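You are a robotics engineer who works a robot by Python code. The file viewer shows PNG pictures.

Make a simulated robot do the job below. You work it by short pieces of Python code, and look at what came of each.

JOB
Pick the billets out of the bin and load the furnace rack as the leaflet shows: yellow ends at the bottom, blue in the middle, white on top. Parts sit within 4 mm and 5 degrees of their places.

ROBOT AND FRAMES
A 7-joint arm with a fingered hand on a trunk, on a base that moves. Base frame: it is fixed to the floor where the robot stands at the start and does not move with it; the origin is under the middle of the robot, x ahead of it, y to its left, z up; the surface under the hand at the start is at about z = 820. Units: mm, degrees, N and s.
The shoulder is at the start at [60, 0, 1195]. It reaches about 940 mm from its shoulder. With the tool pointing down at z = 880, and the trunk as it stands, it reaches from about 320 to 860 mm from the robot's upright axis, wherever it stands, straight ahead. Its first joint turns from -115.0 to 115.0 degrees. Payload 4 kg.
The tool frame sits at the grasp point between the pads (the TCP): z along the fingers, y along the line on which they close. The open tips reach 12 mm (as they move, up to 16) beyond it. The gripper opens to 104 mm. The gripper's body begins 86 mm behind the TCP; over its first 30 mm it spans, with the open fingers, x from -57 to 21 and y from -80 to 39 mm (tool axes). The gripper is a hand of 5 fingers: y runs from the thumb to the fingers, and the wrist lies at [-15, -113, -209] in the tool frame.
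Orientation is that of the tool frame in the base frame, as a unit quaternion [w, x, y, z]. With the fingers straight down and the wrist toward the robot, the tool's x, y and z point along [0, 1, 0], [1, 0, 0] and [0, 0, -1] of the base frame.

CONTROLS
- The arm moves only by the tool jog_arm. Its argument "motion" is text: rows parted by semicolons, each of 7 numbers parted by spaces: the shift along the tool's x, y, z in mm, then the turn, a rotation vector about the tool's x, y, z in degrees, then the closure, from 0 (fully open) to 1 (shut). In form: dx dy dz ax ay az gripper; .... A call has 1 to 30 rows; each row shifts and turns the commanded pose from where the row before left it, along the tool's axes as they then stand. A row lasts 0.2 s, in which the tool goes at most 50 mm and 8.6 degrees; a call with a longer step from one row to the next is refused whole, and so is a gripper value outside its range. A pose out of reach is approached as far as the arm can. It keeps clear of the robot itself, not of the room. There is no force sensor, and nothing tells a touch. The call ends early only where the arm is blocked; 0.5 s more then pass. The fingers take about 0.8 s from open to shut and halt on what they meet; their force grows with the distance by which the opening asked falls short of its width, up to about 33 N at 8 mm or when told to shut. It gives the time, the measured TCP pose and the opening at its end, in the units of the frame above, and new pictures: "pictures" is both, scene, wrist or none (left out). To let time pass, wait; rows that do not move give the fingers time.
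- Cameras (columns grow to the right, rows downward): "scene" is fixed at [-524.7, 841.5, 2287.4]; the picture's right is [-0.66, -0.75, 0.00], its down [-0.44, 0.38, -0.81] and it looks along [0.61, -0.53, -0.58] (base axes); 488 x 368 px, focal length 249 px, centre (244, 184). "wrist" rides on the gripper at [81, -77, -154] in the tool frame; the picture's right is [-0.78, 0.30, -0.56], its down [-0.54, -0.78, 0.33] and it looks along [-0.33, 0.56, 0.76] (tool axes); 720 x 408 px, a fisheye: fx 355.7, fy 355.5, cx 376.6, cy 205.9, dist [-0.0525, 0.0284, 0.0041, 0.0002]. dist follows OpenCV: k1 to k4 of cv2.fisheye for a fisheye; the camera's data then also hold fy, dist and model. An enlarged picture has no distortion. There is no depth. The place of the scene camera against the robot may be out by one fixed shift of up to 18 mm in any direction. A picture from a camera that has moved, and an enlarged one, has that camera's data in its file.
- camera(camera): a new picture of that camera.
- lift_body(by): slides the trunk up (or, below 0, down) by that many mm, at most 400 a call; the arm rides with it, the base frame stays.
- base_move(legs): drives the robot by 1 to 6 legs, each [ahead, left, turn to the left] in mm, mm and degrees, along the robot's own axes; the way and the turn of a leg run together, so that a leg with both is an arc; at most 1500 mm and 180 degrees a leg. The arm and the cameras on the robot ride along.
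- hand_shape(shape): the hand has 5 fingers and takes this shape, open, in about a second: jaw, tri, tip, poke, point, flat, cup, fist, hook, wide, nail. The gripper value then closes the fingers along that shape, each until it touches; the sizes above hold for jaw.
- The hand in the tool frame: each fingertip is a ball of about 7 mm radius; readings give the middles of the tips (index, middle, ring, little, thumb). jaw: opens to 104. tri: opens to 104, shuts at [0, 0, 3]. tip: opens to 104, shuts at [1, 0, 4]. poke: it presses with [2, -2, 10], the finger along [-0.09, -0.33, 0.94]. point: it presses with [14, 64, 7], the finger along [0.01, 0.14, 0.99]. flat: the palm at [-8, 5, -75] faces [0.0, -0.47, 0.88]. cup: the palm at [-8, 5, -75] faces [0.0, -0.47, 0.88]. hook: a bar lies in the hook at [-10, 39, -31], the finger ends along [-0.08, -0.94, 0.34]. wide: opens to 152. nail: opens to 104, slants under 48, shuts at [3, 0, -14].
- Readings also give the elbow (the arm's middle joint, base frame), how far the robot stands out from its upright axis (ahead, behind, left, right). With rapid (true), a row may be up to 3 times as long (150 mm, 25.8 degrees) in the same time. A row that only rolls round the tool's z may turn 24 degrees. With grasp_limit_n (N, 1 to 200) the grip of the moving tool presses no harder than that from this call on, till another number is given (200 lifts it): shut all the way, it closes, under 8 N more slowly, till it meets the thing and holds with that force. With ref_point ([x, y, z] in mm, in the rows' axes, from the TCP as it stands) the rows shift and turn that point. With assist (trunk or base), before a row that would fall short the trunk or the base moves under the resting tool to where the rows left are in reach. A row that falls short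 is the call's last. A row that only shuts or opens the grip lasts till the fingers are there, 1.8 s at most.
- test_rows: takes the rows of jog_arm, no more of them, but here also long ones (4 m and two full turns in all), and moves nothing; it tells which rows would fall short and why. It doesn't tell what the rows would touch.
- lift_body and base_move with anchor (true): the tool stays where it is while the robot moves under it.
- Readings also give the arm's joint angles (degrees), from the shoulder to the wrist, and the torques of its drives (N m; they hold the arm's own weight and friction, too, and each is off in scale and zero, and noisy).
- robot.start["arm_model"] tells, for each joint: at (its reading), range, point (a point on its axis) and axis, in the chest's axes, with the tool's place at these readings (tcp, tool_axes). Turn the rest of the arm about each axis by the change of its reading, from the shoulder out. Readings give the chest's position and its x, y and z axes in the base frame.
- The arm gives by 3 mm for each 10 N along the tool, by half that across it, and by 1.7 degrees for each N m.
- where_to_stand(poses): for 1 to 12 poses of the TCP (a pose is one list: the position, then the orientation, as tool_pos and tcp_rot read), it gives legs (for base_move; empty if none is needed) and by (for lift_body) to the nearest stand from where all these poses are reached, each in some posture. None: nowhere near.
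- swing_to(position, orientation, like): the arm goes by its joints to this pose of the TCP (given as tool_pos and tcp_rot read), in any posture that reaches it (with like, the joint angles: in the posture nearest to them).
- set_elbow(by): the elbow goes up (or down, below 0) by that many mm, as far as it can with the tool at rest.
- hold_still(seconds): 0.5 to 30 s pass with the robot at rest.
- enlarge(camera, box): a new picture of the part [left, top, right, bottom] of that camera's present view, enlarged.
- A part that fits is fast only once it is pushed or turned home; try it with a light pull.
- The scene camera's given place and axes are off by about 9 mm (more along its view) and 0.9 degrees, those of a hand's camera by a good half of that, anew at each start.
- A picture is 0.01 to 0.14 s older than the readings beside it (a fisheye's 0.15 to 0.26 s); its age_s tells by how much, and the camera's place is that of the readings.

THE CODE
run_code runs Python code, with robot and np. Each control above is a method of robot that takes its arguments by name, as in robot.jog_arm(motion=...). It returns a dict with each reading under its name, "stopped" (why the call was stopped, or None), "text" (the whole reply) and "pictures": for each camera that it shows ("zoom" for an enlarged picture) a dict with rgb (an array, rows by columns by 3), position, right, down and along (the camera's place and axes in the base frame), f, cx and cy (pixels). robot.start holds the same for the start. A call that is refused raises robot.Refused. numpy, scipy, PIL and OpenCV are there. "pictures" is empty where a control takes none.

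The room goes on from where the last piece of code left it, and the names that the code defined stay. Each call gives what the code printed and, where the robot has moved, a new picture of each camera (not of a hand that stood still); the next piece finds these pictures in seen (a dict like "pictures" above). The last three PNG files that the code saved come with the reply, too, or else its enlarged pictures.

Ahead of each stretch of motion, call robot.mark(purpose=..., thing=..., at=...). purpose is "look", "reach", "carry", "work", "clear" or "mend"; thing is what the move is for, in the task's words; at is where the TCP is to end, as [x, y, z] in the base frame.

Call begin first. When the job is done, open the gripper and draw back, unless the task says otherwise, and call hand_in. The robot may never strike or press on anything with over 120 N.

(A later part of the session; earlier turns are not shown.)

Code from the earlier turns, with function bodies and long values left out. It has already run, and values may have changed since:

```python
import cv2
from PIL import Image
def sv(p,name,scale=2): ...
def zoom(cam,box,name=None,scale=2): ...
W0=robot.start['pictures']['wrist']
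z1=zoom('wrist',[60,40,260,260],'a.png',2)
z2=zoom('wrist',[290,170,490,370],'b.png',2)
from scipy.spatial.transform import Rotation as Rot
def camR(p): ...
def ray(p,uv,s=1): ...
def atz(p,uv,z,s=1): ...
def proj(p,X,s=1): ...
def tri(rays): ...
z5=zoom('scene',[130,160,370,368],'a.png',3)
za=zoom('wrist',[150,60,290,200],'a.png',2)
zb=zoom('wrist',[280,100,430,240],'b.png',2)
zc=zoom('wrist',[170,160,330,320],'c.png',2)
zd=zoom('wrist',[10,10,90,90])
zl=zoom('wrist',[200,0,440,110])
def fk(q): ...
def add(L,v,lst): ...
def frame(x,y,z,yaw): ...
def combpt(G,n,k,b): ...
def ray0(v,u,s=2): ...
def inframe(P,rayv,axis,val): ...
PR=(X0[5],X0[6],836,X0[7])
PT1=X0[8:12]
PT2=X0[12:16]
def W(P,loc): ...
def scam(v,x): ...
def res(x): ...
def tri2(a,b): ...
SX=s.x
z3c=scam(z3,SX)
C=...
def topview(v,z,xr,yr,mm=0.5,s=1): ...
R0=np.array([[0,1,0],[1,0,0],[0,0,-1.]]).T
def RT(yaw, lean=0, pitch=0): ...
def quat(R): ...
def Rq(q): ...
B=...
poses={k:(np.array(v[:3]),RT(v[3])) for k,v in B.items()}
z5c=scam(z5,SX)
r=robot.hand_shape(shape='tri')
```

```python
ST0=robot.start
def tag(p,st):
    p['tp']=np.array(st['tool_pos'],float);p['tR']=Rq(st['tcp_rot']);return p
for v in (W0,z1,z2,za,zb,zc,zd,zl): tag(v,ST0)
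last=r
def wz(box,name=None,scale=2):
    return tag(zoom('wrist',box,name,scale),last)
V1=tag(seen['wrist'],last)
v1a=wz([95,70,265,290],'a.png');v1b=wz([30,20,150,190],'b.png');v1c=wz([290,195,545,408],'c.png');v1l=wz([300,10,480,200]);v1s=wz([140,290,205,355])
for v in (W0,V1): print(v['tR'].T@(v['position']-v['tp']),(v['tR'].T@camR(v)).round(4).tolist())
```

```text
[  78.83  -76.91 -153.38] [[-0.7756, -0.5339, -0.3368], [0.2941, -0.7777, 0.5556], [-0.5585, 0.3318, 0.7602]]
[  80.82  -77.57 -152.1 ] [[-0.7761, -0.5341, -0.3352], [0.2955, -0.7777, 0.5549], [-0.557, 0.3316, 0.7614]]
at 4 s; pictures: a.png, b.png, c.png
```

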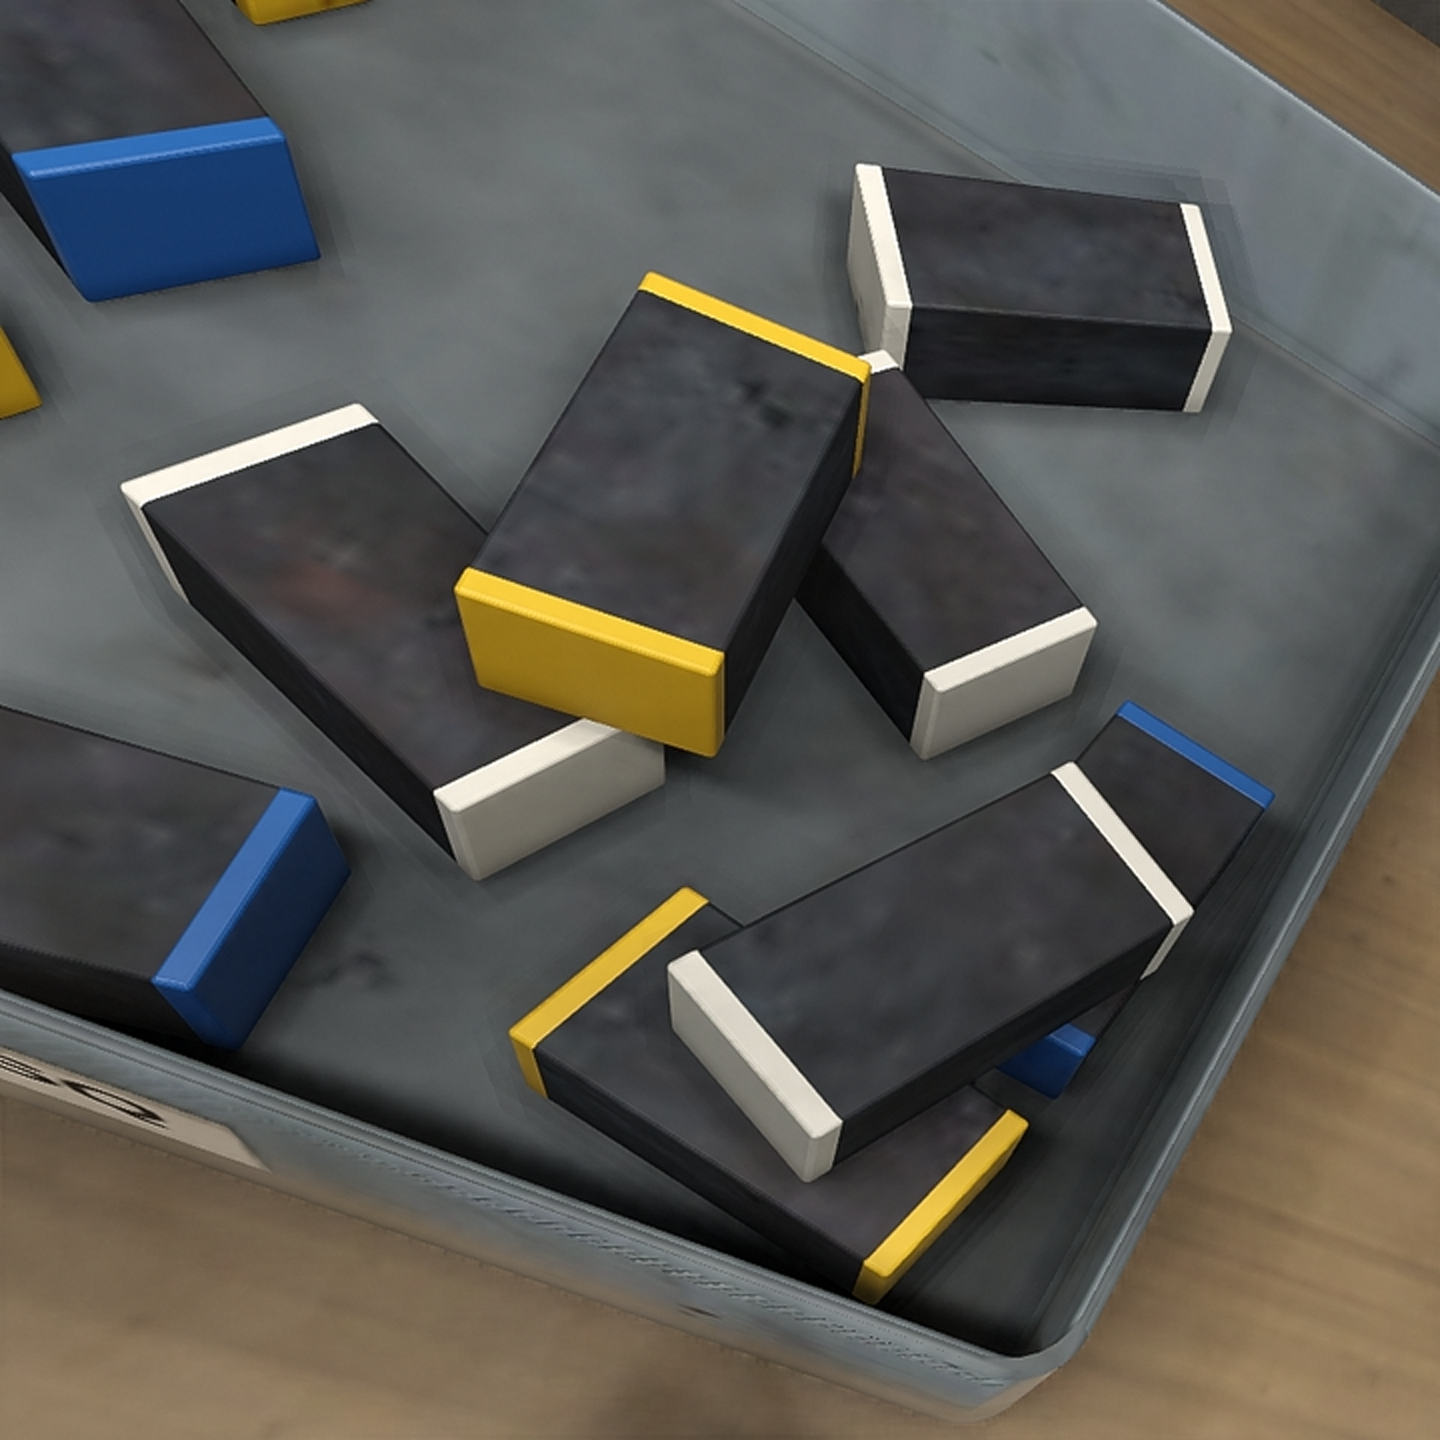

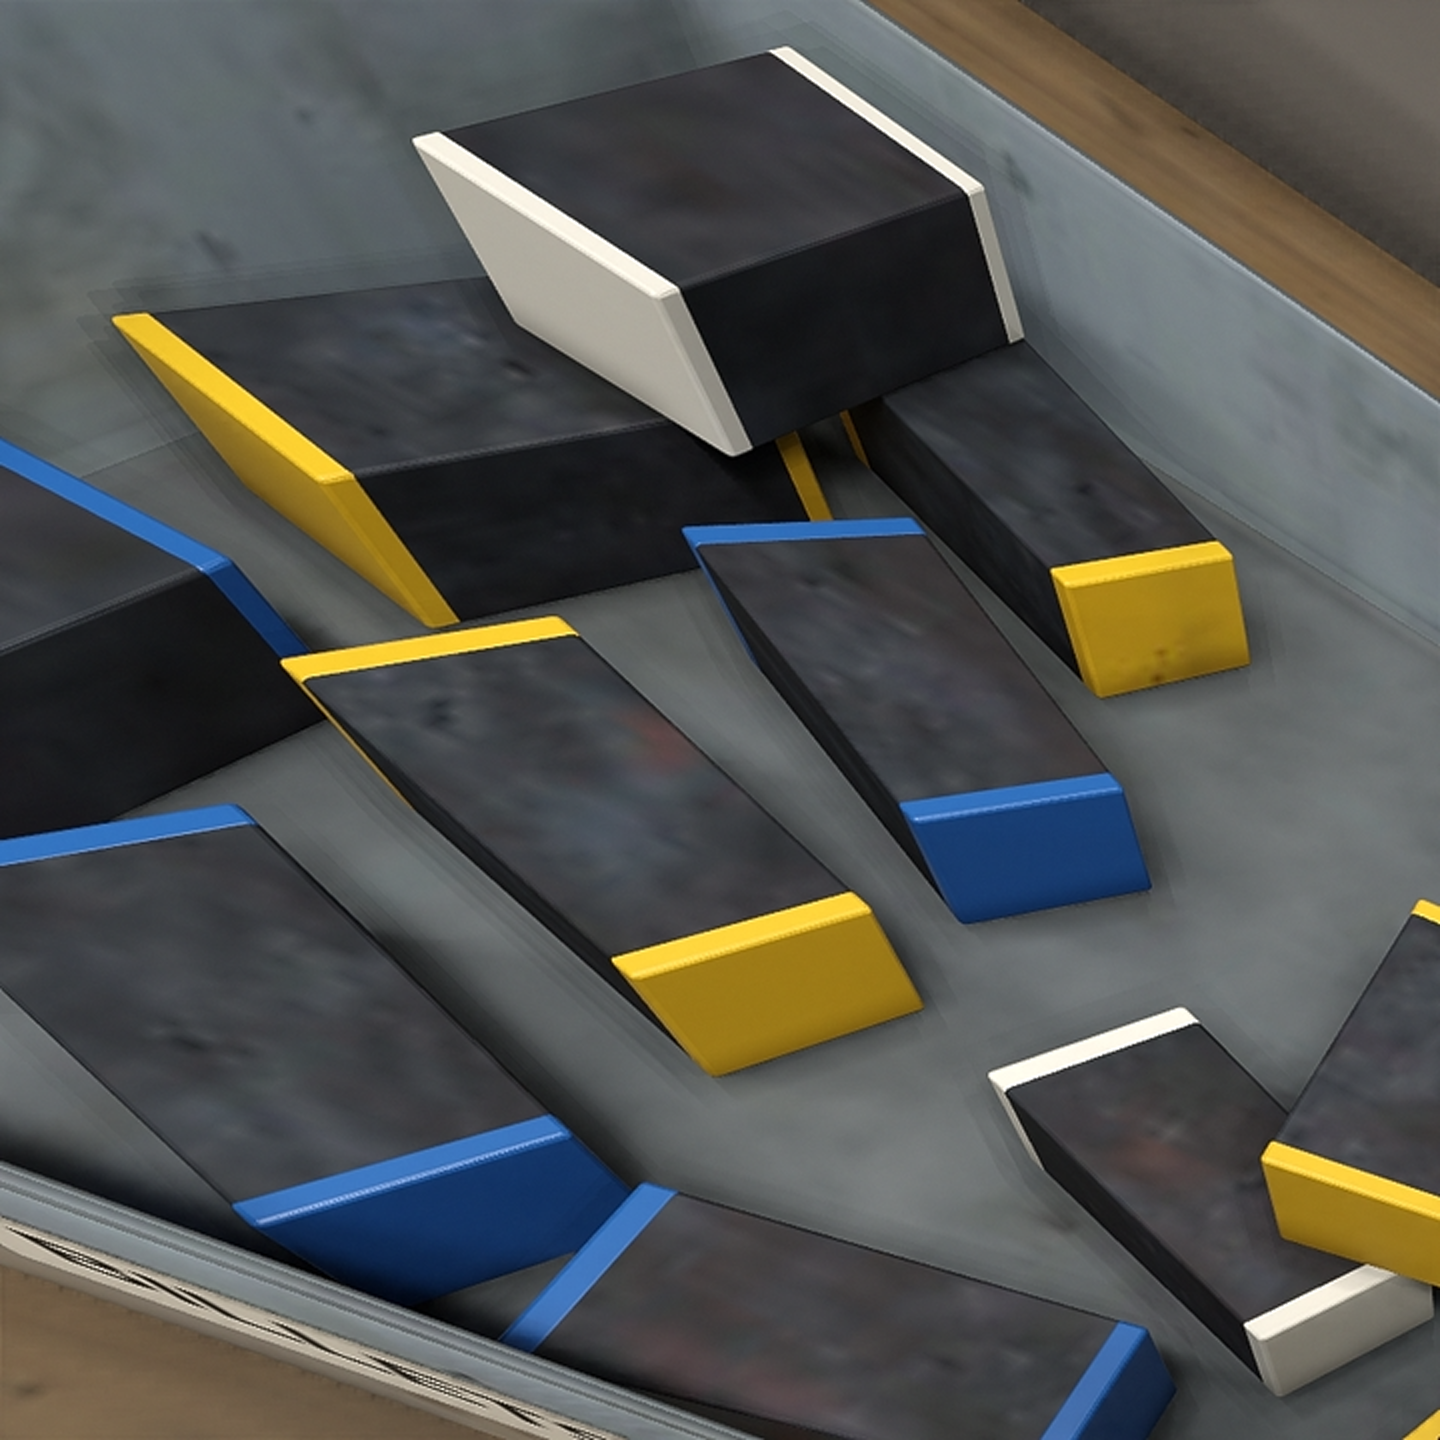

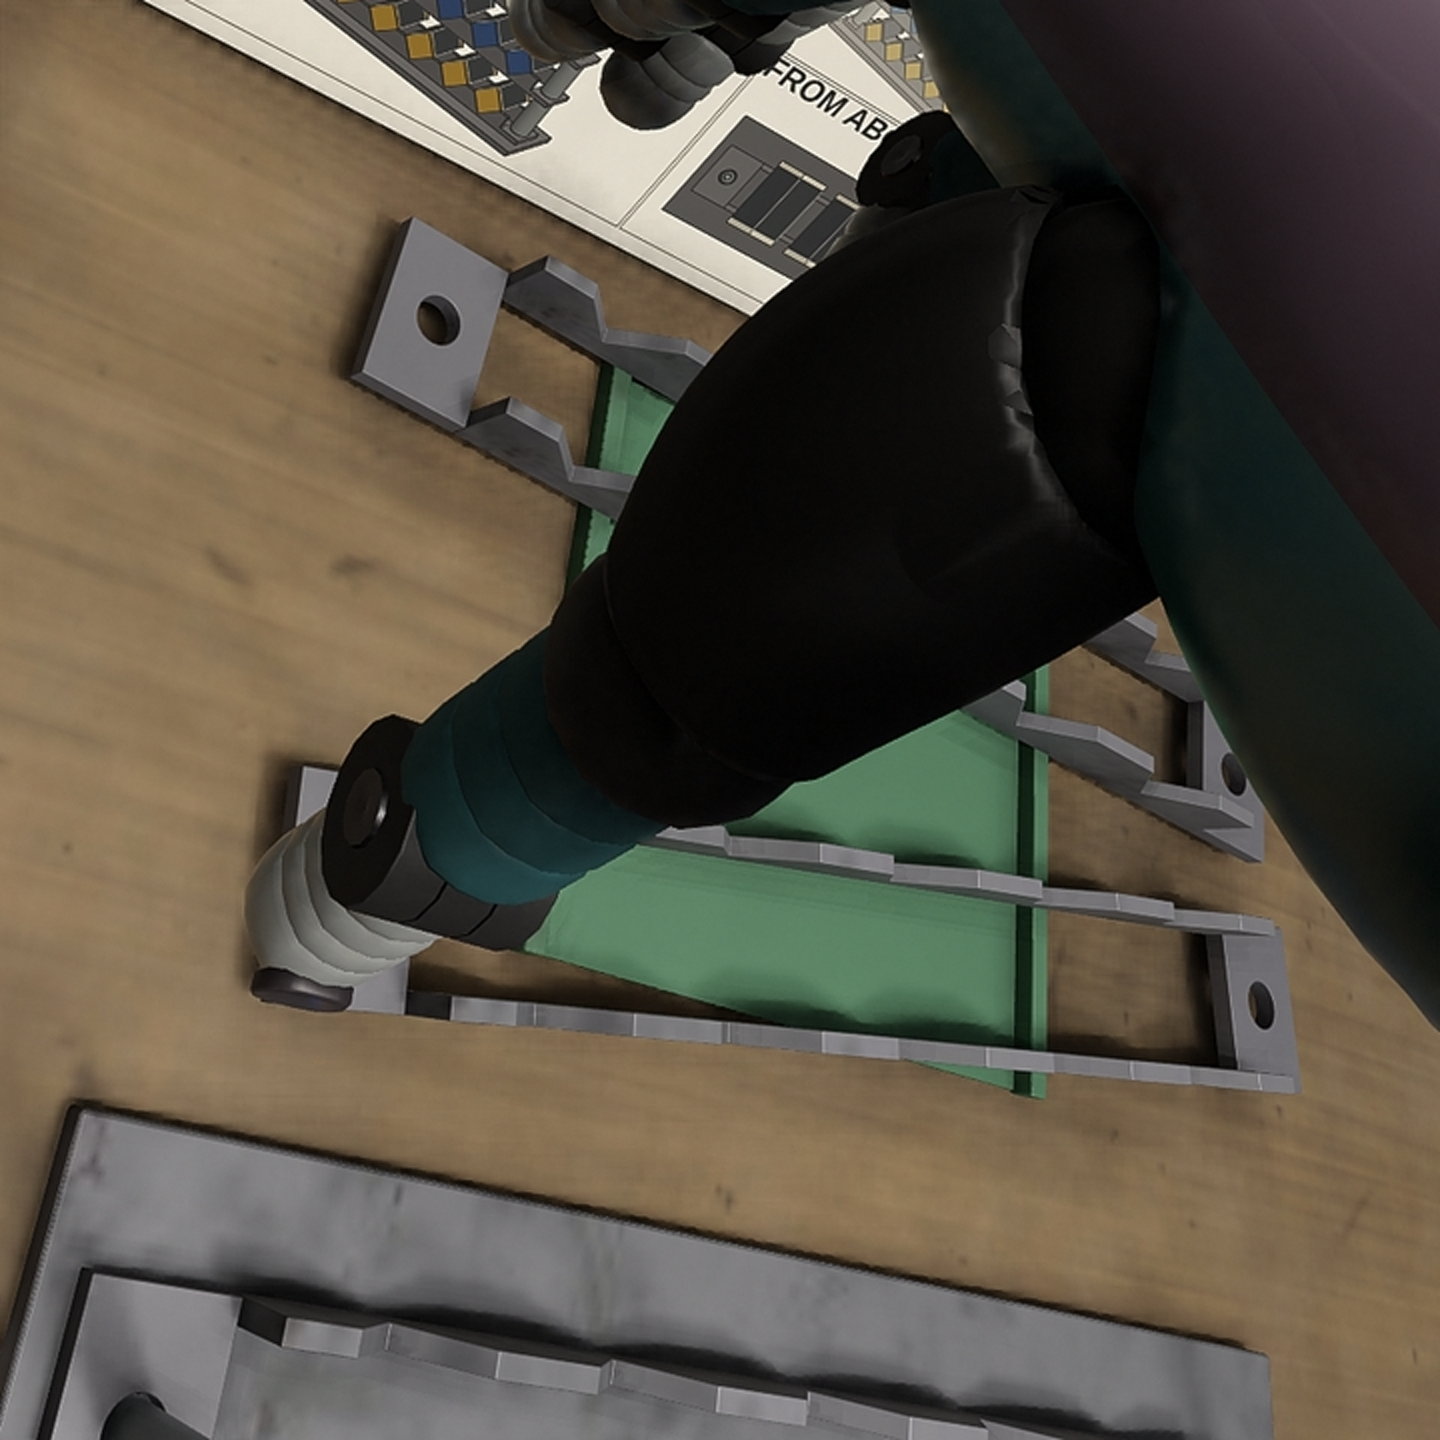

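```python
f1=wz([380,130,460,210],'a.png',1);f2=wz([320,310,400,390],'b.png',1)
from PIL import ImageDraw
def overlay(v,pts,name,scale=1,circ=None,segs=None):
    im=Image.fromarray(cv2.resize(v['rgb'],None,fx=scale,fy=scale,interpolation=cv2.INTER_CUBIC));d=ImageDraw.Draw(im)
    if pts is not None:
      for i,X in enumerate(pts):
        u=proj(v,X,scale)[0]
        d.line([u[0]-4,u[1],u[0]+4,u[1]],fill=(255,0,0));d.line([u[0],u[1]-4,u[0],u[1]+4],fill=(255,0,0))
    if circ is not None:
      for X,rad in circ:
        n=X-v['position'];D=np.linalg.norm(n);n=n/D;a=np.cross(n,[0,0.1,1]);a/=np.linalg.norm(a);b=np.cross(n,a)
        t=np.linspace(0,2*np.pi,60);P=X+rad*(np.outer(np.cos(t),a)+np.outer(np.sin(t),b))
        d.line([tuple(q) for q in proj(v,P,scale)],fill=(255,0,0))
    if segs is not None:
      for a,b in segs:
        P=np.linspace(a,b,8)
        if ((P-v['position'])@v['along']).min()>5: d.line([tuple(q) for q in proj(v,P,scale)],fill=(255,0,0))
    if name: im.save(name)
    return np.array(im)
tips=np.array(last['fingertips'])
def nomcam(v):
    w=dict(v);w['position']=v['tp']+v['tR']@np.array([81,-77,-154.]);return w
ims=[overlay(nomcam(v),None,None,1,circ=[(v['tp']+v['tR']@t,7) for t in tips]) for v in (f1,f2)]
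Image.fromarray(np.hstack(ims)).save('a.png')
sh=zoom('scene',[165,190,225,250],'b.png',2)
sv(v1s,'c.png',1)
```

```text
at 4 s; pictures: a.png, b.png, c.png
```

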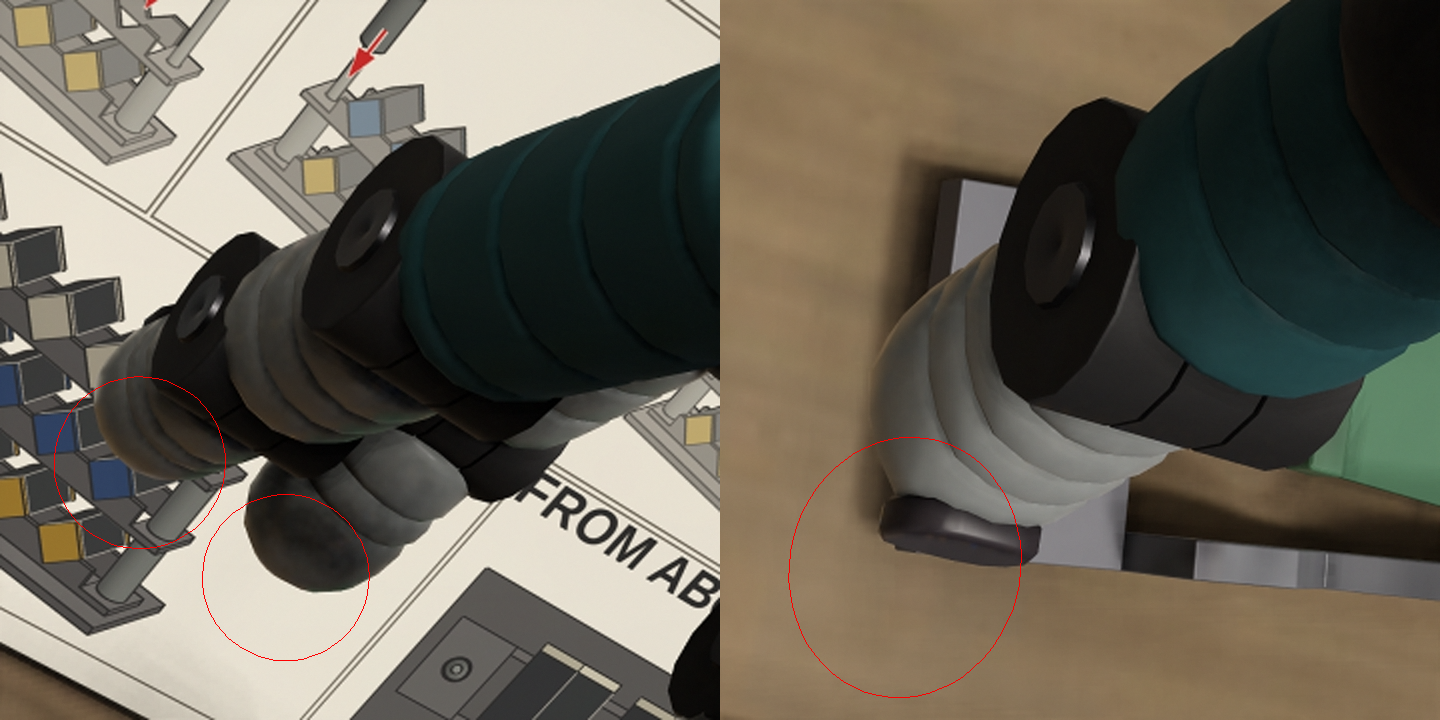

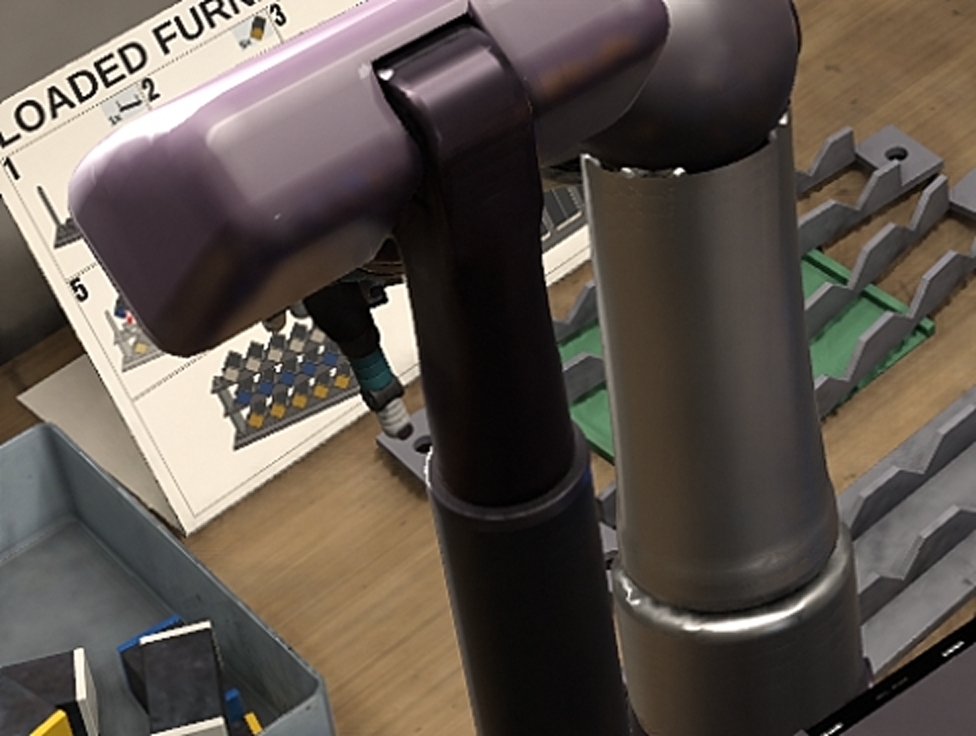

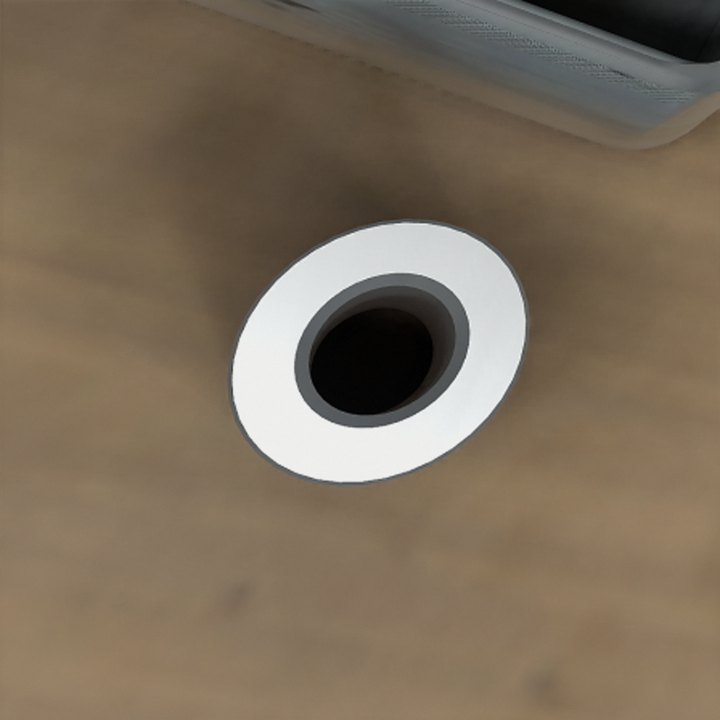

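```python
src=r'''
import numpy as np, cv2
from scipy.spatial.transform import Rotation as Rot
from scipy.optimize import least_squares
from scipy.ndimage import map_coordinates, gaussian_filter
from PIL import Image, ImageDraw
def rv(v): return Rot.from_rotvec(np.radians(v)).as_matrix()
def rz(a): return rv([0,0,a])
NPOS=np.array([81,-77,-154.])
_u,_s,_vt=np.linalg.svd(np.array([[-0.7759,-0.534,-0.336],[0.2948,-0.7777,0.5553],[-0.5578,0.3317,0.7608]]));NROT=_u@_vt
CAL={'H':np.zeros(6)}
GEO={'L':76.,'S':40.,'c':4.,'p':72.5,'wi':23.6,'wo':28.9,'hole':206.7,'ra':186.5,'pe':226.7,'rh':8.4,'post':192.,'rp':7.,'zt':820.,'zf':823.,'sh':73.,'sr':15.}
def _camR(p):
    M=np.array([p['right'],p['down'],p['along']]).T;u,s,vt=np.linalg.svd(M);return u@vt
class Station:
    def __init__(s,v,tp,tR):
        Rc=_camR(v)@NROT.T
        s.R0=Rot.from_matrix([Rc,tR]).mean().as_matrix()
        s.t0=(np.array(v['position'])-s.R0@NPOS+tp)/2
        s.d=np.zeros(6);s.views=[];s.held=None
    def tool(s,d=None):
        d=s.d if d is None else d
        return rv(d[3:])@s.R0,s.t0+d[:3]
    def cam(s,H=None,d=None):
        H=CAL['H'] if H is None else H
        R,t=s.tool(d);return R@rv(H[3:])@NROT,t+R@(NPOS+H[:3])
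def vw(v,H=None):
    if 'st' not in v: return v
    R,t=v['st'].cam(H);w=dict(v);w['position']=t;w['right'],w['down'],w['along']=R.T;return w
KD=[-0.0525,0.0284,0.0041,0.0002]
def fish(c):
    r=np.hypot(c[:,0],c[:,1])+1e-9;th=np.arctan2(r,c[:,2]);k=KD
    td=th*(1+k[0]*th**2+k[1]*th**4+k[2]*th**6+k[3]*th**8)
    return np.c_[355.7*td*c[:,0]/r+376.6,355.5*td*c[:,1]/r+205.9]
def pj(v,c):
    if v.get('model')=='fisheye': return fish(c)
    return np.c_[v['f']*c[:,0]/c[:,2]+v['cx'],v['f']*c[:,1]/c[:,2]+v['cy']]
HM=np.zeros((2000,2000),np.uint8)
cv2.fillPoly(HM,[np.array([(388,150),(420,135),(480,118),(1000,-100),(1200,900),(560,900),(555,365),(515,310),(440,345),(385,375),(335,382),(326,345),(345,300),(390,280),(405,255),(440,222),(392,215)])+600],1)
def handmask(c):
    u=np.clip(fish(c).astype(int)+600,0,1999);return HM[u[:,1],u[:,0]]>0
def box(lo,hi):
    return np.vstack([np.eye(3),-np.eye(3)]),np.r_[hi,-np.array(lo,float)]
def cyl(cx,cy,r,z0,z1,n=12):
    t=np.arange(n)*2*np.pi/n;N=np.c_[np.cos(t),np.sin(t),np.zeros(n)]
    return np.vstack([N,[0,0,1],[0,0,-1]]),np.r_[r+N@[cx,cy,0],z1,-z0]
def blocked(o,P,solids,eps=0.6):
    out=np.zeros(len(P),bool);D=P-o
    for N,d in solids:
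        a=D@N.T;b=d-eps-N@o
        with np.errstate(divide='ignore',invalid='ignore'): t=b/a
        t0=np.where(a<0,t,-np.inf).max(1);t1=np.where(a>0,t,np.inf).min(1)
        out|=(np.maximum(t0,0)<np.minimum(t1,1))
    return out
class Obj:
    def __init__(s,kind,R,t,col=None,name=''): s.kind=kind;s.R=np.array(R,float);s.t=np.array(t,float);s.col=col;s.name=name
    def copy(s): return Obj(s.kind,s.R,s.t,s.col,s.name)
    def yaw(s): return np.degrees(np.arctan2(s.R[1,0],s.R[0,0]))
    def local_solids(s,G=GEO):
        k=s.kind
        if k=='billet': h=np.array([G['L'],G['S'],G['S']])/2;return [box(-h,h)]
        if k=='sleeve': return [cyl(0,0,G['sr'],-G['sh'],0)]
        if k=='bin':
            a,b,h=s.dim;return [box([a,-b,0],[a+3,b,h]),box([-a-3,-b,0],[-a,b,h]),box([-a,b,0],[a,b+3,h]),box([-a,-b-3,0],[a,-b,h])]
        out=[];p=G['p'];q=2**-.5
        for sg in (-1,1):
            x0,x1=sorted([sg*G['wi'],sg*G['wo']])
            out.append(box([x0,-G['ra'],-10],[x1,G['ra'],0.7]))
            for n in range(-3,3):
                y0,y1=n*p,(n+1)*p;N,d=box([x0,max(y0,-G['ra']),-2],[x1,min(y1,G['ra']),20])
                out.append((np.vstack([N,[0,-q,q],[0,q,q]]),np.r_[d,-y0*q,y1*q]))
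            y0,y1=sorted([sg*G['ra'],sg*G['pe']]);out.append(box([-G['wo'],y0,-10],[G['wo'],y1,-2]))
            if k=='rack': out.append(cyl(0,sg*G['hole'],G['rp'],-10,G['post']-8))
        if k=='rack': out.append(box([-59.5,-236,-16],[59.5,236,-10]))
        return out
    def solids(s): return [(N@s.R.T,d+N@s.R.T@s.t) for N,d in s.local_solids()]
    def edges(s,o,G=GEO,step=4.):
        # o: camera in local frame (fixed for visibility); returns points, tangents, inward dirs, types
        P=[];T=[];I=[];Y=[]
        def seg(a,b,inw,ty,n,m=0.12):
            a=np.array(a,float);b=np.array(b,float)
            for f in np.linspace(m,1-m,n): P.append(a+f*(b-a));T.append((b-a)/np.linalg.norm(b-a));I.append(inw);Y.append(ty)
        def circ(c,r,ty,n=24):
            for t in np.arange(n)*2*np.pi/n:
                e=np.array([np.cos(t),np.sin(t),0]);P.append(np.array(c)+r*e);T.append([-e[1],e[0],0]);I.append(-e);Y.append(ty)
        E=np.eye(3)
        if s.kind=='billet':
            L=G['L']/2;h=G['S']/2;c=G['c'];hb=h-0.3
            F=[(1,1),(2,1),(1,-1),(2,-1)];fr=[sg*o[ax]>20 for ax,sg in F]
            for i,(ax,sg) in enumerate(F):
                n=E[ax]*sg;w=E[3-ax]
                for e in (-1,1):
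                    fe=e*o[0]>38
                    if fr[i] and sg*o[ax]-20>0.15*np.linalg.norm(o): seg(n*h+e*(L-c)*E[0]-w*h,n*h+e*(L-c)*E[0]+w*h,e*E[0],1,8)
                    if fr[i]!=fe: seg(n*(h-.3)+e*(L-.3)*E[0]-w*h,n*(h-.3)+e*(L-.3)*E[0]+w*h,-(n+e*E[0]),1,8)
                j=(i+1)%4;n2=E[F[j][0]]*F[j][1]
                if fr[i]!=fr[j]: seg((n+n2)*hb-(L-c)*E[0],(n+n2)*hb+(L-c)*E[0],-(n+n2),2,10,0.06)
        elif s.kind=='sleeve':
            circ([0,0,0],G['sr']-0.4,0,32)
        elif s.kind in('tray','rack'):
            p=G['p']
            prof=[(-G['ra'],20)]
            for n in range(-2,3): prof+=[(n*p-20,20),(n*p,0),(n*p+20,20)]
            prof.append((G['ra'],20))
            for x in (-G['wo'],-G['wi'],G['wi'],G['wo']):
                for a,b in zip(prof[:-1],prof[1:]): seg([x,*a],[x,*b],E[0],0,4,0.2)
            for sg in (-1,1):
                circ([0,sg*G['hole'],-2],G['rh'],0,16)
                seg([-G['wo'],sg*G['pe'],-2],[G['wo'],sg*G['pe'],-2],E[0],0,8)
                for x in (-G['wo'],G['wo']): seg([x,sg*G['ra'],-2],[x,sg*G['pe'],-2],E[0],0,5)
                if s.kind=='rack':
                    c=np.array([0,sg*G['hole'],0]);d=o-c;d[2]=0;D=np.linalg.norm(d);d/=D;w=np.array([-d[1],d[0],0])
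                    if D>25:
                      al=np.arcsin(7/D)
                      for e in (-1,1):
                        b=c+G['rp']*(e*w*np.cos(al)+d*np.sin(al));seg(b,b+[0,0,170],-e*w,0,16,0.04)
        return np.array(P).reshape(-1,3),np.array(T).reshape(-1,3),np.array(I,float).reshape(-1,3),np.array(Y)
def chans(v):
    if 'ch' not in v:
        im=gaussian_filter(v['rgb'].astype(np.float32),(0.8,0.8,0));g=np.sqrt(im+8)*14
        v['ch']={'Y':(g[...,0]+g[...,1])/2-g[...,2],'B':(g[...,2]-g[...,0]),'W':g.mean(2),'rgb':g}
    return v['ch']
def profiles(v,ob,solids,rng,usemask=True):
    R,t=v['st'].cam() if 'st' in v else (_camR(v),np.array(v['position']))
    o=ob.R.T@(t-ob.t);P,T,I,Y=ob.edges(o)
    if len(P)==0: return None
    Pw=P@ob.R.T+ob.t;c=(Pw-t)@R;ok=c[:,2]>20;c[~ok,2]=20
    u=pj(v,c);h,w=v['rgb'].shape[:2]
    ok&=(u[:,0]>4)&(u[:,0]<w-4)&(u[:,1]>4)&(u[:,1]<h-4)
    if 'st' in v and usemask: ok&=~handmask(c)
    if ok.sum()==0: return None
    ok[ok]=~blocked(t,Pw[ok],solids)
    if ok.sum()==0: return None
    idx=np.where(ok)[0];c=c[idx];u=u[idx];Tc=T[idx]@ob.R.T@R;Ic=I[idx]@ob.R.T@R
    tg=pj(v,c+0.1*Tc)-u;tg/=np.linalg.norm(tg,axis=1)[:,None]+1e-12;n=np.c_[-tg[:,1],tg[:,0]]
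    n*=np.where(((pj(v,c+0.1*Ic)-u)*n).sum(1)<0,-1,1)[:,None]
    pr=np.cross(Tc,c);pr/=np.linalg.norm(pr,axis=1)[:,None]
    sc=np.abs(((pj(v,c+0.1*pr)-u)*n).sum(1))*10
    ss=np.arange(-rng,rng+1e-6,0.1);S=np.zeros((len(idx),len(ss)));ch=chans(v)
    def samp(img,off):
        q=u[:,None,:]+n[:,None,:]*(ss[None,:,None]*sc[:,None,None]+off)
        return sum(map_coordinates(img,[q[...,1]+k*tg[:,1,None]-0.5,q[...,0]+k*tg[:,0,None]-0.5],order=1,mode='nearest') for k in (-2,0,2))/3
    gr=lambda img: samp(img,1.)-samp(img,-1.)
    Yi=Y[idx]
    if ob.kind=='billet':
        S=np.where((Yi==1)[:,None],gr(ch[ob.col]),-gr(ch['W'])*1.3);S=np.maximum(S,0)
    else: S=np.sqrt(sum(gr(ch['rgb'][...,k])**2 for k in range(3))/3)*1.5
    return dict(v=v,ob=ob,o=o,idx=idx,u=u,n=n,sc=sc,ss=ss,S=S,P=P[idx],c=c)
def pick(pf,sig,thr=7):
    S=pf['S'];k=(np.minimum(S,30+0.2*S)*np.exp(-0.5*(pf['ss']/sig)**2)).argmax(1);ar=np.arange(len(k))
    for _ in range(6):
        k=np.clip(k,1,S.shape[1]-2);k=k+np.argmax(np.c_[S[ar,k-1],S[ar,k]+1e-6,S[ar,k+1]],1)-1
    g=(S[ar,k]>thr)&(k>0)&(k<S.shape[1]-1)
    m={a:pf[a][g] for a in('idx','n','sc','P')};m['u']=(pf['u']+pf['n']*(pf['ss'][k]*pf['sc'])[:,None])[g];m['w']=np.minimum(S[ar,k][g]/20,1)**.5
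    for a in('v','ob','o'): m[a]=pf[a]
    m['tot']=len(k);return m
def mres(m,R,t,Ro,to,P=None):
    P=m['P'] if P is None else P
    return ((pj(m['v'],(P@Ro.T+to-t)@R)-m['u'])*m['n']).sum(1)/m['sc']*m['w']
def camof(v): return v['st'].cam() if 'st' in v else (_camR(v),np.array(v['position']))
def allsolids(objs,skip=None): return [s for o in objs if o is not skip for s in o.solids()]
def moved(ob,x): return rv(x[3:6])@ob.R,ob.t+x[:3]
def coarse(ob,views,others,sig,rng=8,usemask=True,N=4000):
    sol=allsolids(others,ob)+ob.solids();pfs=[p for p in (profiles(v,ob,sol,rng,usemask) for v in views) if p]
    if not pfs: return 0
    Js=[];Ss=[]
    for p in pfs:
        R,t=camof(p['v']);m=dict(p);m['w']=1
        Js.append(np.array([mres(m,R,t,*moved(ob,e*0.1))*10 for e in np.eye(6)]).T)
        S=np.minimum(p['S'],35);Ss.append(S)
    J=np.vstack(Js);S0=np.vstack(Ss);ar=np.arange(len(J));rs=np.random.RandomState(0);sig=np.array(sig,float)
    best=np.zeros((1,6))
    for sc_,bl in ((1,7),(0.35,4),(0.12,2)):
        S=gaussian_filter(S0,(0,bl))
        X=np.vstack([best,best[rs.randint(len(best),size=N)]+rs.randn(N,6)*sig*sc_])
        k=np.clip(np.round((X@J.T+rng)*10).astype(int),0,S.shape[1]-1)
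        sc=S[ar[None,:],k].mean(1)*np.exp(-0.01*((X/(sig+1e-9))**2).sum(1));best=X[np.argsort(-sc)[:8]]
    ob.R,ob.t=moved(ob,best[0]);return sc.max()
def fit(ob,views,others,sig,rngs=(2.5,1.5,1.),usemask=True,co=8):
    R0,t0=ob.R.copy(),ob.t.copy();sig=np.array(sig,float);free=sig>0
    if co: coarse(ob,views,others,sig,co,usemask)
    for rng in rngs:
        sol=allsolids(others,ob)+ob.solids()
        ms=[pick(p,rng*0.7) for p in (profiles(v,ob,sol,rng,usemask) for v in views) if p]
        if not ms or sum(len(m['u']) for m in ms)<8: ob.R,ob.t=R0,t0;return None
        cams=[camof(m['v']) for m in ms]
        def f(y):
            x=np.zeros(6);x[free]=y;Ro,to=moved(ob,x)
            pr=np.r_[to-t0,Rot.from_matrix(Ro@R0.T).as_rotvec(degrees=True)][free]/sig[free]*0.4
            return np.r_[np.concatenate([mres(m,*c,Ro,to) for m,c in zip(ms,cams)]),pr]
        s=least_squares(f,np.zeros(free.sum()),loss='cauchy',f_scale=0.35);x=np.zeros(6);x[free]=s.x;ob.R,ob.t=moved(ob,x)
    r=s.fun[:-free.sum()]
    return dict(n=len(r),tot=sum(m['tot'] for m in ms),inl=int((np.abs(r)<0.4).sum()),med=round(float(np.median(np.abs(r))),2),dt=(ob.t-t0).round(1),dr=Rot.from_matrix(ob.R@R0.T).as_rotvec(degrees=True).round(1))
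def draw(v,objs,name=None,scale=1,usemask=True,extra=[]):
    im=Image.fromarray(cv2.resize(v['rgb'],None,fx=scale,fy=scale,interpolation=cv2.INTER_CUBIC));d=ImageDraw.Draw(im);sol=allsolids(list(objs)+list(extra))
    for ob in objs:
        if ob.kind=='bin': continue
        p=profiles(v,ob,sol,0.1,usemask)
        if p:
            for u in p['u']*scale: d.ellipse([u[0]-1.3,u[1]-1.3,u[0]+1.3,u[1]+1.3],fill=(255,0,0))
    if name: im.save(name)
    return np.array(im)
'''
open('lib.py','w').write(src);exec(src)
def station(vs):
    s=Station(vs[0],vs[0]['tp'],vs[0]['tR'])
    for v in vs: v['st']=s
    s.views=vs;return s
s0=station([z1,z2,za,zb,zc,zd,zl,W0]);s1=station([v1a,v1b,v1c,v1l,v1s,f1,f2,V1])
O={}
for k,v in B.items(): O[k]=Obj('billet',rz(v[3]),v[:3],k[0],k)
O['rack']=Obj('rack',rz(PR[3]),PR[:3]);O['T1']=Obj('tray',rz(PT1[3]),PT1[:3]);O['T2']=Obj('tray',rz(PT2[3]),PT2[:3])
O['bin']=Obj('bin',rz(4.7),[781.5,630.5,820]);O['bin'].dim=(150,208,75)
CAL['H']=np.zeros(6)
for k in ['Y1','W1','W4']+[k for k in B if k not in('Y1','W1','W4')]:
    print(k,fit(O[k],[v1a,v1b],O.values(),[5,5,0,0,0,3],co=12),O[k].t,round(O[k].yaw(),1))
Image.fromarray(np.hstack([draw(v1a,O.values()),draw(v1b,O.values())])).save('a.png')
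```

```text
Y1 {'n': 56, 'tot': 100, 'inl': 54, 'med': 0.09, 'dt': array([-4.2, -4.5,  0. ]), 'dr': array([0. , 0. , 0.8])} [751.26 558.54 882.  ] 14.8
W1 {'n': 55, 'tot': 84, 'inl': 35, 'med': 0.21, 'dt': array([-2.4, -4.8,  0. ]), 'dr': array([0., 0., 0.])} [848.62 781.23 882.  ] 0.0
W4 {'n': 53, 'tot': 84, 'inl': 37, 'med': 0.24, 'dt': array([-2.2, -3. ,  0. ]), 'dr': array([ 0. ,  0. , -0.7])} [698.76 469.03 882.  ] -23.7
Y2 {'n': 56, 'tot': 73, 'inl': 48, 'med': 0.19, 'dt': array([-0.8, -5.2,  0. ]), 'dr': array([0. , 0. , 1.3])} [723.23 712.78 842.  ] 74.3
Y3 {'n': 59, 'tot': 63, 'inl': 41, 'med': 0.21, 'dt': array([-1. , -3.9,  0. ]), 'dr': array([0. , 0. , 0.2])} [860.95 739.1  842.  ] 73.2
Y4 {'n': 43, 'tot': 57, 'inl': 30, 'med': 0.14, 'dt': array([-5.5, -1.3,  0. ]), 'dr': array([0., 0., 4.])} [793.45 795.72 842.  ] -9.0
Y5 {'n': 20, 'tot': 48, 'inl': 20, 'med': 0.03, 'dt': array([ 0.1, -2. ,  0. ]), 'dr': array([0. , 0. , 2.4])} [670.15 483.02 842.  ] 82.4
B1 {'n': 81, 'tot': 99, 'inl': 60, 'med': 0.15, 'dt': array([-1.7, -4.6,  0. ]), 'dr': array([0. , 0. , 0.1])} [788.3  707.37 842.  ] 66.1
B2 {'n': 18, 'tot': 30, 'inl': 17, 'med': 0.07, 'dt': array([ 0.1, -4.5,  0. ]), 'dr': array([0. , 0. , 0.7])} [690.12 793.52 842.  ] 2.7
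B3 {'n': 23, 'tot': 50, 'inl': 22, 'med': 0.1, 'dt': array([ 0.3, -4.9,  0. ]), 'dr': array([ 0. ,  0. , -0.3])} [655.33 706.12 842.  ] 69.7
B4 {'n': 42, 'tot': 82, 'inl': 40, 'med': 0.08, 'dt': array([ 2.3, -5.6,  0. ]), 'dr': array([ 0. ,  0. , -0.6])} [649.33 604.38 842.  ] 103.4
B5 {'n': 24, 'tot': 41, 'inl': 16, 'med': 0.14, 'dt': array([ 0.9, -3.9,  0. ]), 'dr': array([ 0.,  0., -1.])} [743.87 456.11 842.  ] -1.0
W2 {'n': 41, 'tot': 84, 'inl': 38, 'med': 0.08, 'dt': array([-2., -3.,  0.]), 'dr': array([ 0. ,  0. , -1.2])} [880.   554.01 842.  ] -47.2
W3 {'n': 41, 'tot': 53, 'inl': 32, 'med': 0.08, 'dt': array([ 2.7, -3.5,  0. ]), 'dr': array([ 0. ,  0. , -3.7])} [792.74 534.49 842.  ] 66.3
W5 {'n': 64, 'tot': 112, 'inl': 60, 'med': 0.12, 'dt': array([ 1.7, -5.3,  0. ]), 'dr': array([0. , 0. , 5.4])} [717.69 587.75 842.  ] 72.4
at 4 s; pictures: a.png
```

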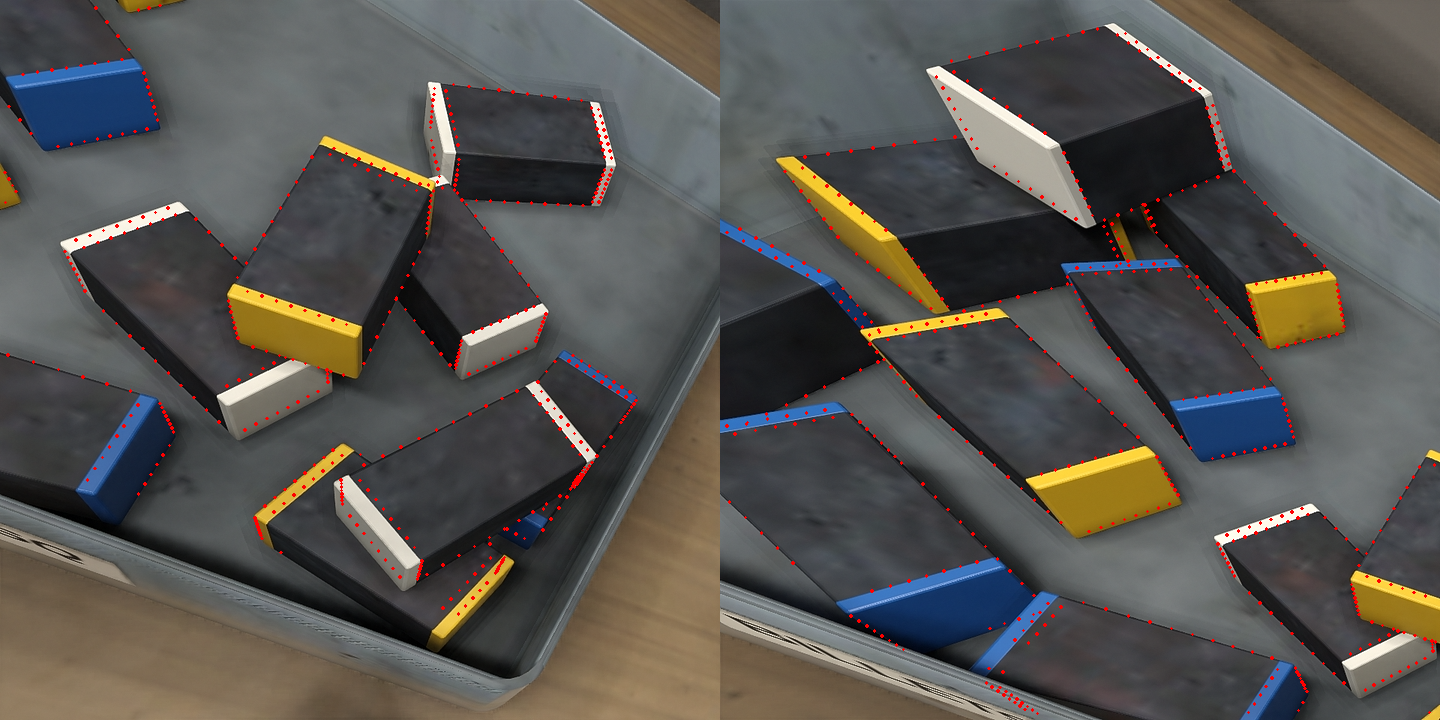

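```python
src2=r'''
from scipy.sparse import lil_matrix
def ba(items,objs,geo=(),freeH=True,rng=1.5,hs=(5,5,5,.6,.6,.6),verbose=True,extra=None):
    # items: list of (obj, views, others); objs: dict obj->mode ('flat' x,y,z,yaw ; ('lvl',k) z tied ; 'free')
    ms=[]
    for ob,views,others in items:
        sol=allsolids(others,ob)+ob.solids()
        for v in views:
            p=profiles(v,ob,sol,rng)
            if p:
                m=pick(p,rng*0.7)
                if len(m['u'])>3: m['w']=m['w']*min(1,(80/len(m['u']))**.5);ms.append(m)
    sts=list({id(m['v']['st']):m['v']['st'] for m in ms}.values());obs=list({id(m['ob']):m['ob'] for m in ms}.values())
    x0=list(CAL['H']);gi={}
    for g in geo: gi[g]=len(x0);x0.append(GEO[g])
    si={};oi={}
    for s in sts: si[id(s)]=len(x0);x0+=list(s.d)
    for o in obs: oi[id(o)]=len(x0);x0+=[0]*6
    x0=np.array(x0,float);base={id(o):(o.R.copy(),o.t.copy()) for o in obs}
    for m in ms:
        m['dP']={}
        for g in geo:
            G=dict(GEO);G[g]+=0.1;d=(m['ob'].edges(m['o'],G)[0][m['idx']]-m['P'])*10
            if np.abs(d).max()>0: m['dP'][g]=d
    H0=CAL['H'].copy()
    def pose(o,x):
        R,t=base[id(o)];y=x[oi[id(o)]:oi[id(o)]+6];return rv(y[3:])@R,t+y[:3]
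    def f(x):
        out=[];cams={id(s):s.cam(x[:6],x[si[id(s)]:si[id(s)]+6]) for s in sts};ps={id(o):pose(o,x) for o in obs}
        for m in ms:
            P=m['P']+sum(d*(x[gi[g]]-x0[gi[g]]) for g,d in m['dP'].items())
            r=mres(m,*cams[id(m['v']['st'])],*ps[id(m['ob'])],P)/0.3
            out.append(np.sign(r)*np.sqrt(np.log1p(r*r))*0.7)
        out.append(x[:6]/np.array(hs) if freeH else (x[:6]-H0)*1e3)
        for s in sts: out.append(x[si[id(s)]:si[id(s)]+6]/np.array([.7,.7,.7,.08,.08,.08]))
        for g in geo: out.append([(x[gi[g]]-x0[gi[g]])/10])
        for o in obs:
            R,t=ps[id(o)];md=objs.get(o,'flat');y=x[oi[id(o)]:oi[id(o)]+6];out.append(y/20)
            if md!='free': out.append(np.degrees(R[:2,2])/0.1)
            if isinstance(md,tuple): out.append([(t[2]-(x[gi[md[0]]] if md[0] in gi else GEO[md[0]])-md[1])/0.3])
        if extra: out.append(extra(x[:6]))
        return np.concatenate(out)
    s=least_squares(f,x0,max_nfev=25,x_scale=1.0);x=s.x
    CAL['H']=x[:6].copy()
    for g in geo: GEO[g]=float(x[gi[g]])
    for st in sts: st.d=x[si[id(st)]:si[id(st)]+6].copy()
    for o in obs: o.R,o.t=pose(o,x)
    sd=np.sqrt(np.diag(np.linalg.inv(s.jac.T@s.jac)))
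    if verbose:
        print('H',CAL['H'],'sd',sd[:6],{g:(round(GEO[g],2),round(sd[gi[g]],2)) for g in geo},'n',sum(len(m['u']) for m in ms),'med',np.median(np.abs(s.fun)).round(2))
    return sts
'''
open('lib.py','a').write(src2);exec(src2)
GEO['L']=80.
for k in ['Y1','W1','W4']+[k for k in B if k not in('Y1','W1','W4')]:
    print(k,fit(O[k],[v1a,v1b],O.values(),[3,3,3,0,0,2],co=8),O[k].t,round(O[k].yaw(),1))
for k in ('rack','T1','T2'):
    print(k,fit(O[k],[z1,z2,za,zb,zc,zl],O.values(),[2,2,0,0,0,.3],co=4),O[k].t,O[k].yaw())
    o=O[k].copy();print(k,fit(o,[v1c],[q for q in O.values() if q is not O[k]],[3,3,0,0,0,.3],co=8),o.t,o.yaw())
Image.fromarray(np.hstack([draw(v1a,O.values()),draw(v1c,O.values())])).save('a.png')
```

```text
Y1 {'n': 72, 'tot': 99, 'inl': 72, 'med': 0.07, 'dt': array([ 1.4, -0. ,  1.5]), 'dr': array([ 0. ,  0. , -0.1])} [752.68 558.5  883.47] 14.7
W1 {'n': 70, 'tot': 84, 'inl': 50, 'med': 0.19, 'dt': array([-0.1,  0.2, -0.4]), 'dr': array([0. , 0. , 2.5])} [848.49 781.45 881.64] 2.5
W4 {'n': 51, 'tot': 68, 'inl': 51, 'med': 0.06, 'dt': array([-1.2, -0.2,  1.8]), 'dr': array([0. , 0. , 1.1])} [697.56 468.8  883.77] -22.6
Y2 {'n': 58, 'tot': 74, 'inl': 57, 'med': 0.1, 'dt': array([-0.2, -0. ,  0.5]), 'dr': array([ 0. ,  0. , -0.6])} [723.05 712.74 842.54] 73.7
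Y3 {'n': 59, 'tot': 59, 'inl': 44, 'med': 0.2, 'dt': array([-0.6,  0.6,  2. ]), 'dr': array([ 0. ,  0. , -0.4])} [860.33 739.69 843.96] 72.8
Y4 {'n': 49, 'tot': 58, 'inl': 35, 'med': 0.12, 'dt': array([ 2.2,  0.2, -0.4]), 'dr': array([0. , 0. , 0.1])} [795.67 795.94 841.56] -8.9
Y5 {'n': 35, 'tot': 48, 'inl': 25, 'med': 0.09, 'dt': array([ 0.4, -1.3, -2.9]), 'dr': array([ 0.,  0., -0.])} [670.51 481.75 839.08] 82.3
B1 {'n': 91, 'tot': 99, 'inl': 74, 'med': 0.12, 'dt': array([0. , 0.4, 0.9]), 'dr': array([ 0. ,  0. , -0.6])} [788.35 707.73 842.92] 65.6
B2 {'n': 18, 'tot': 28, 'inl': 17, 'med': 0.06, 'dt': array([-2.1, -0.3,  0.2]), 'dr': array([ 0. ,  0. , -0.1])} [688.05 793.23 842.23] 2.6
B3 {'n': 31, 'tot': 52, 'inl': 25, 'med': 0.19, 'dt': array([ 1.4,  4.9, -5. ]), 'dr': array([ 0. ,  0. , -0.3])} [656.69 711.03 836.98] 69.5
B4 {'n': 44, 'tot': 81, 'inl': 44, 'med': 0.09, 'dt': array([-0.6,  1.7,  0.6]), 'dr': array([0., 0., 0.])} [648.7  606.07 842.62] 103.4
B5 {'n': 27, 'tot': 38, 'inl': 19, 'med': 0.13, 'dt': array([-2.4, -0. ,  0.9]), 'dr': array([0. , 0. , 0.1])} [741.45 456.1  842.89] -0.9
W2 {'n': 57, 'tot': 79, 'inl': 52, 'med': 0.11, 'dt': array([ 3. ,  1.3, -4.1]), 'dr': array([0. , 0. , 0.2])} [882.97 555.32 837.89] -47.0
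W3 {'n': 42, 'tot': 50, 'inl': 34, 'med': 0.12, 'dt': array([-0.2,  0.6,  1.2]), 'dr': array([ 0. ,  0. , -0.9])} [792.54 535.08 843.16] 65.4
W5 {'n': 81, 'tot': 109, 'inl': 81, 'med': 0.04, 'dt': array([-0.4, -1. ,  0.6]), 'dr': array([ 0. ,  0. , -0.3])} [717.3  586.71 842.59] 72.1
rack {'n': 494, 'tot': 515, 'inl': 405, 'med': 0.2, 'dt': array([-2.7, -0.6,  0. ]), 'dr': array([0., 0., 0.])} [564.25  10.3  836.  ] 7.8642145427963515
rack {'n': 90, 'tot': 98, 'inl': 81, 'med': 0.11, 'dt': array([ 1.4, -3.7,  0. ]), 'dr': array([ 0.,  0., -0.])} [565.66   6.64 836.  ] 7.829036830580299
T1 {'n': 637, 'tot': 643, 'inl': 499, 'med': 0.22, 'dt': array([-3.5, -0.2,  0. ]), 'dr': array([0. , 0. , 0.1])} [714.1    5.87 836.27] 15.012611615457656
T1 {'n': 218, 'tot': 230, 'inl': 146, 'med': 0.32, 'dt': array([ 2.5, -5.7,  0. ]), 'dr': array([ 0. ,  0. , -0.2])} [716.62   0.12 836.27] 14.83421991693593
T2 {'n': 501, 'tot': 525, 'inl': 343, 'med': 0.27, 'dt': array([-4.7, -0.2,  0. ]), 'dr': array([0. , 0. , 0.2])} [837.    34.37 836.68] 3.3520716596432862
T2 {'n': 105, 'tot': 108, 'inl': 87, 'med': 0.24, 'dt': array([ 3. , -3.6,  0. ]), 'dr': array([ 0. ,  0. , -0.1])} [840.04  30.76 836.68] 3.2757628636926426
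at 4 s; pictures: a.png
```

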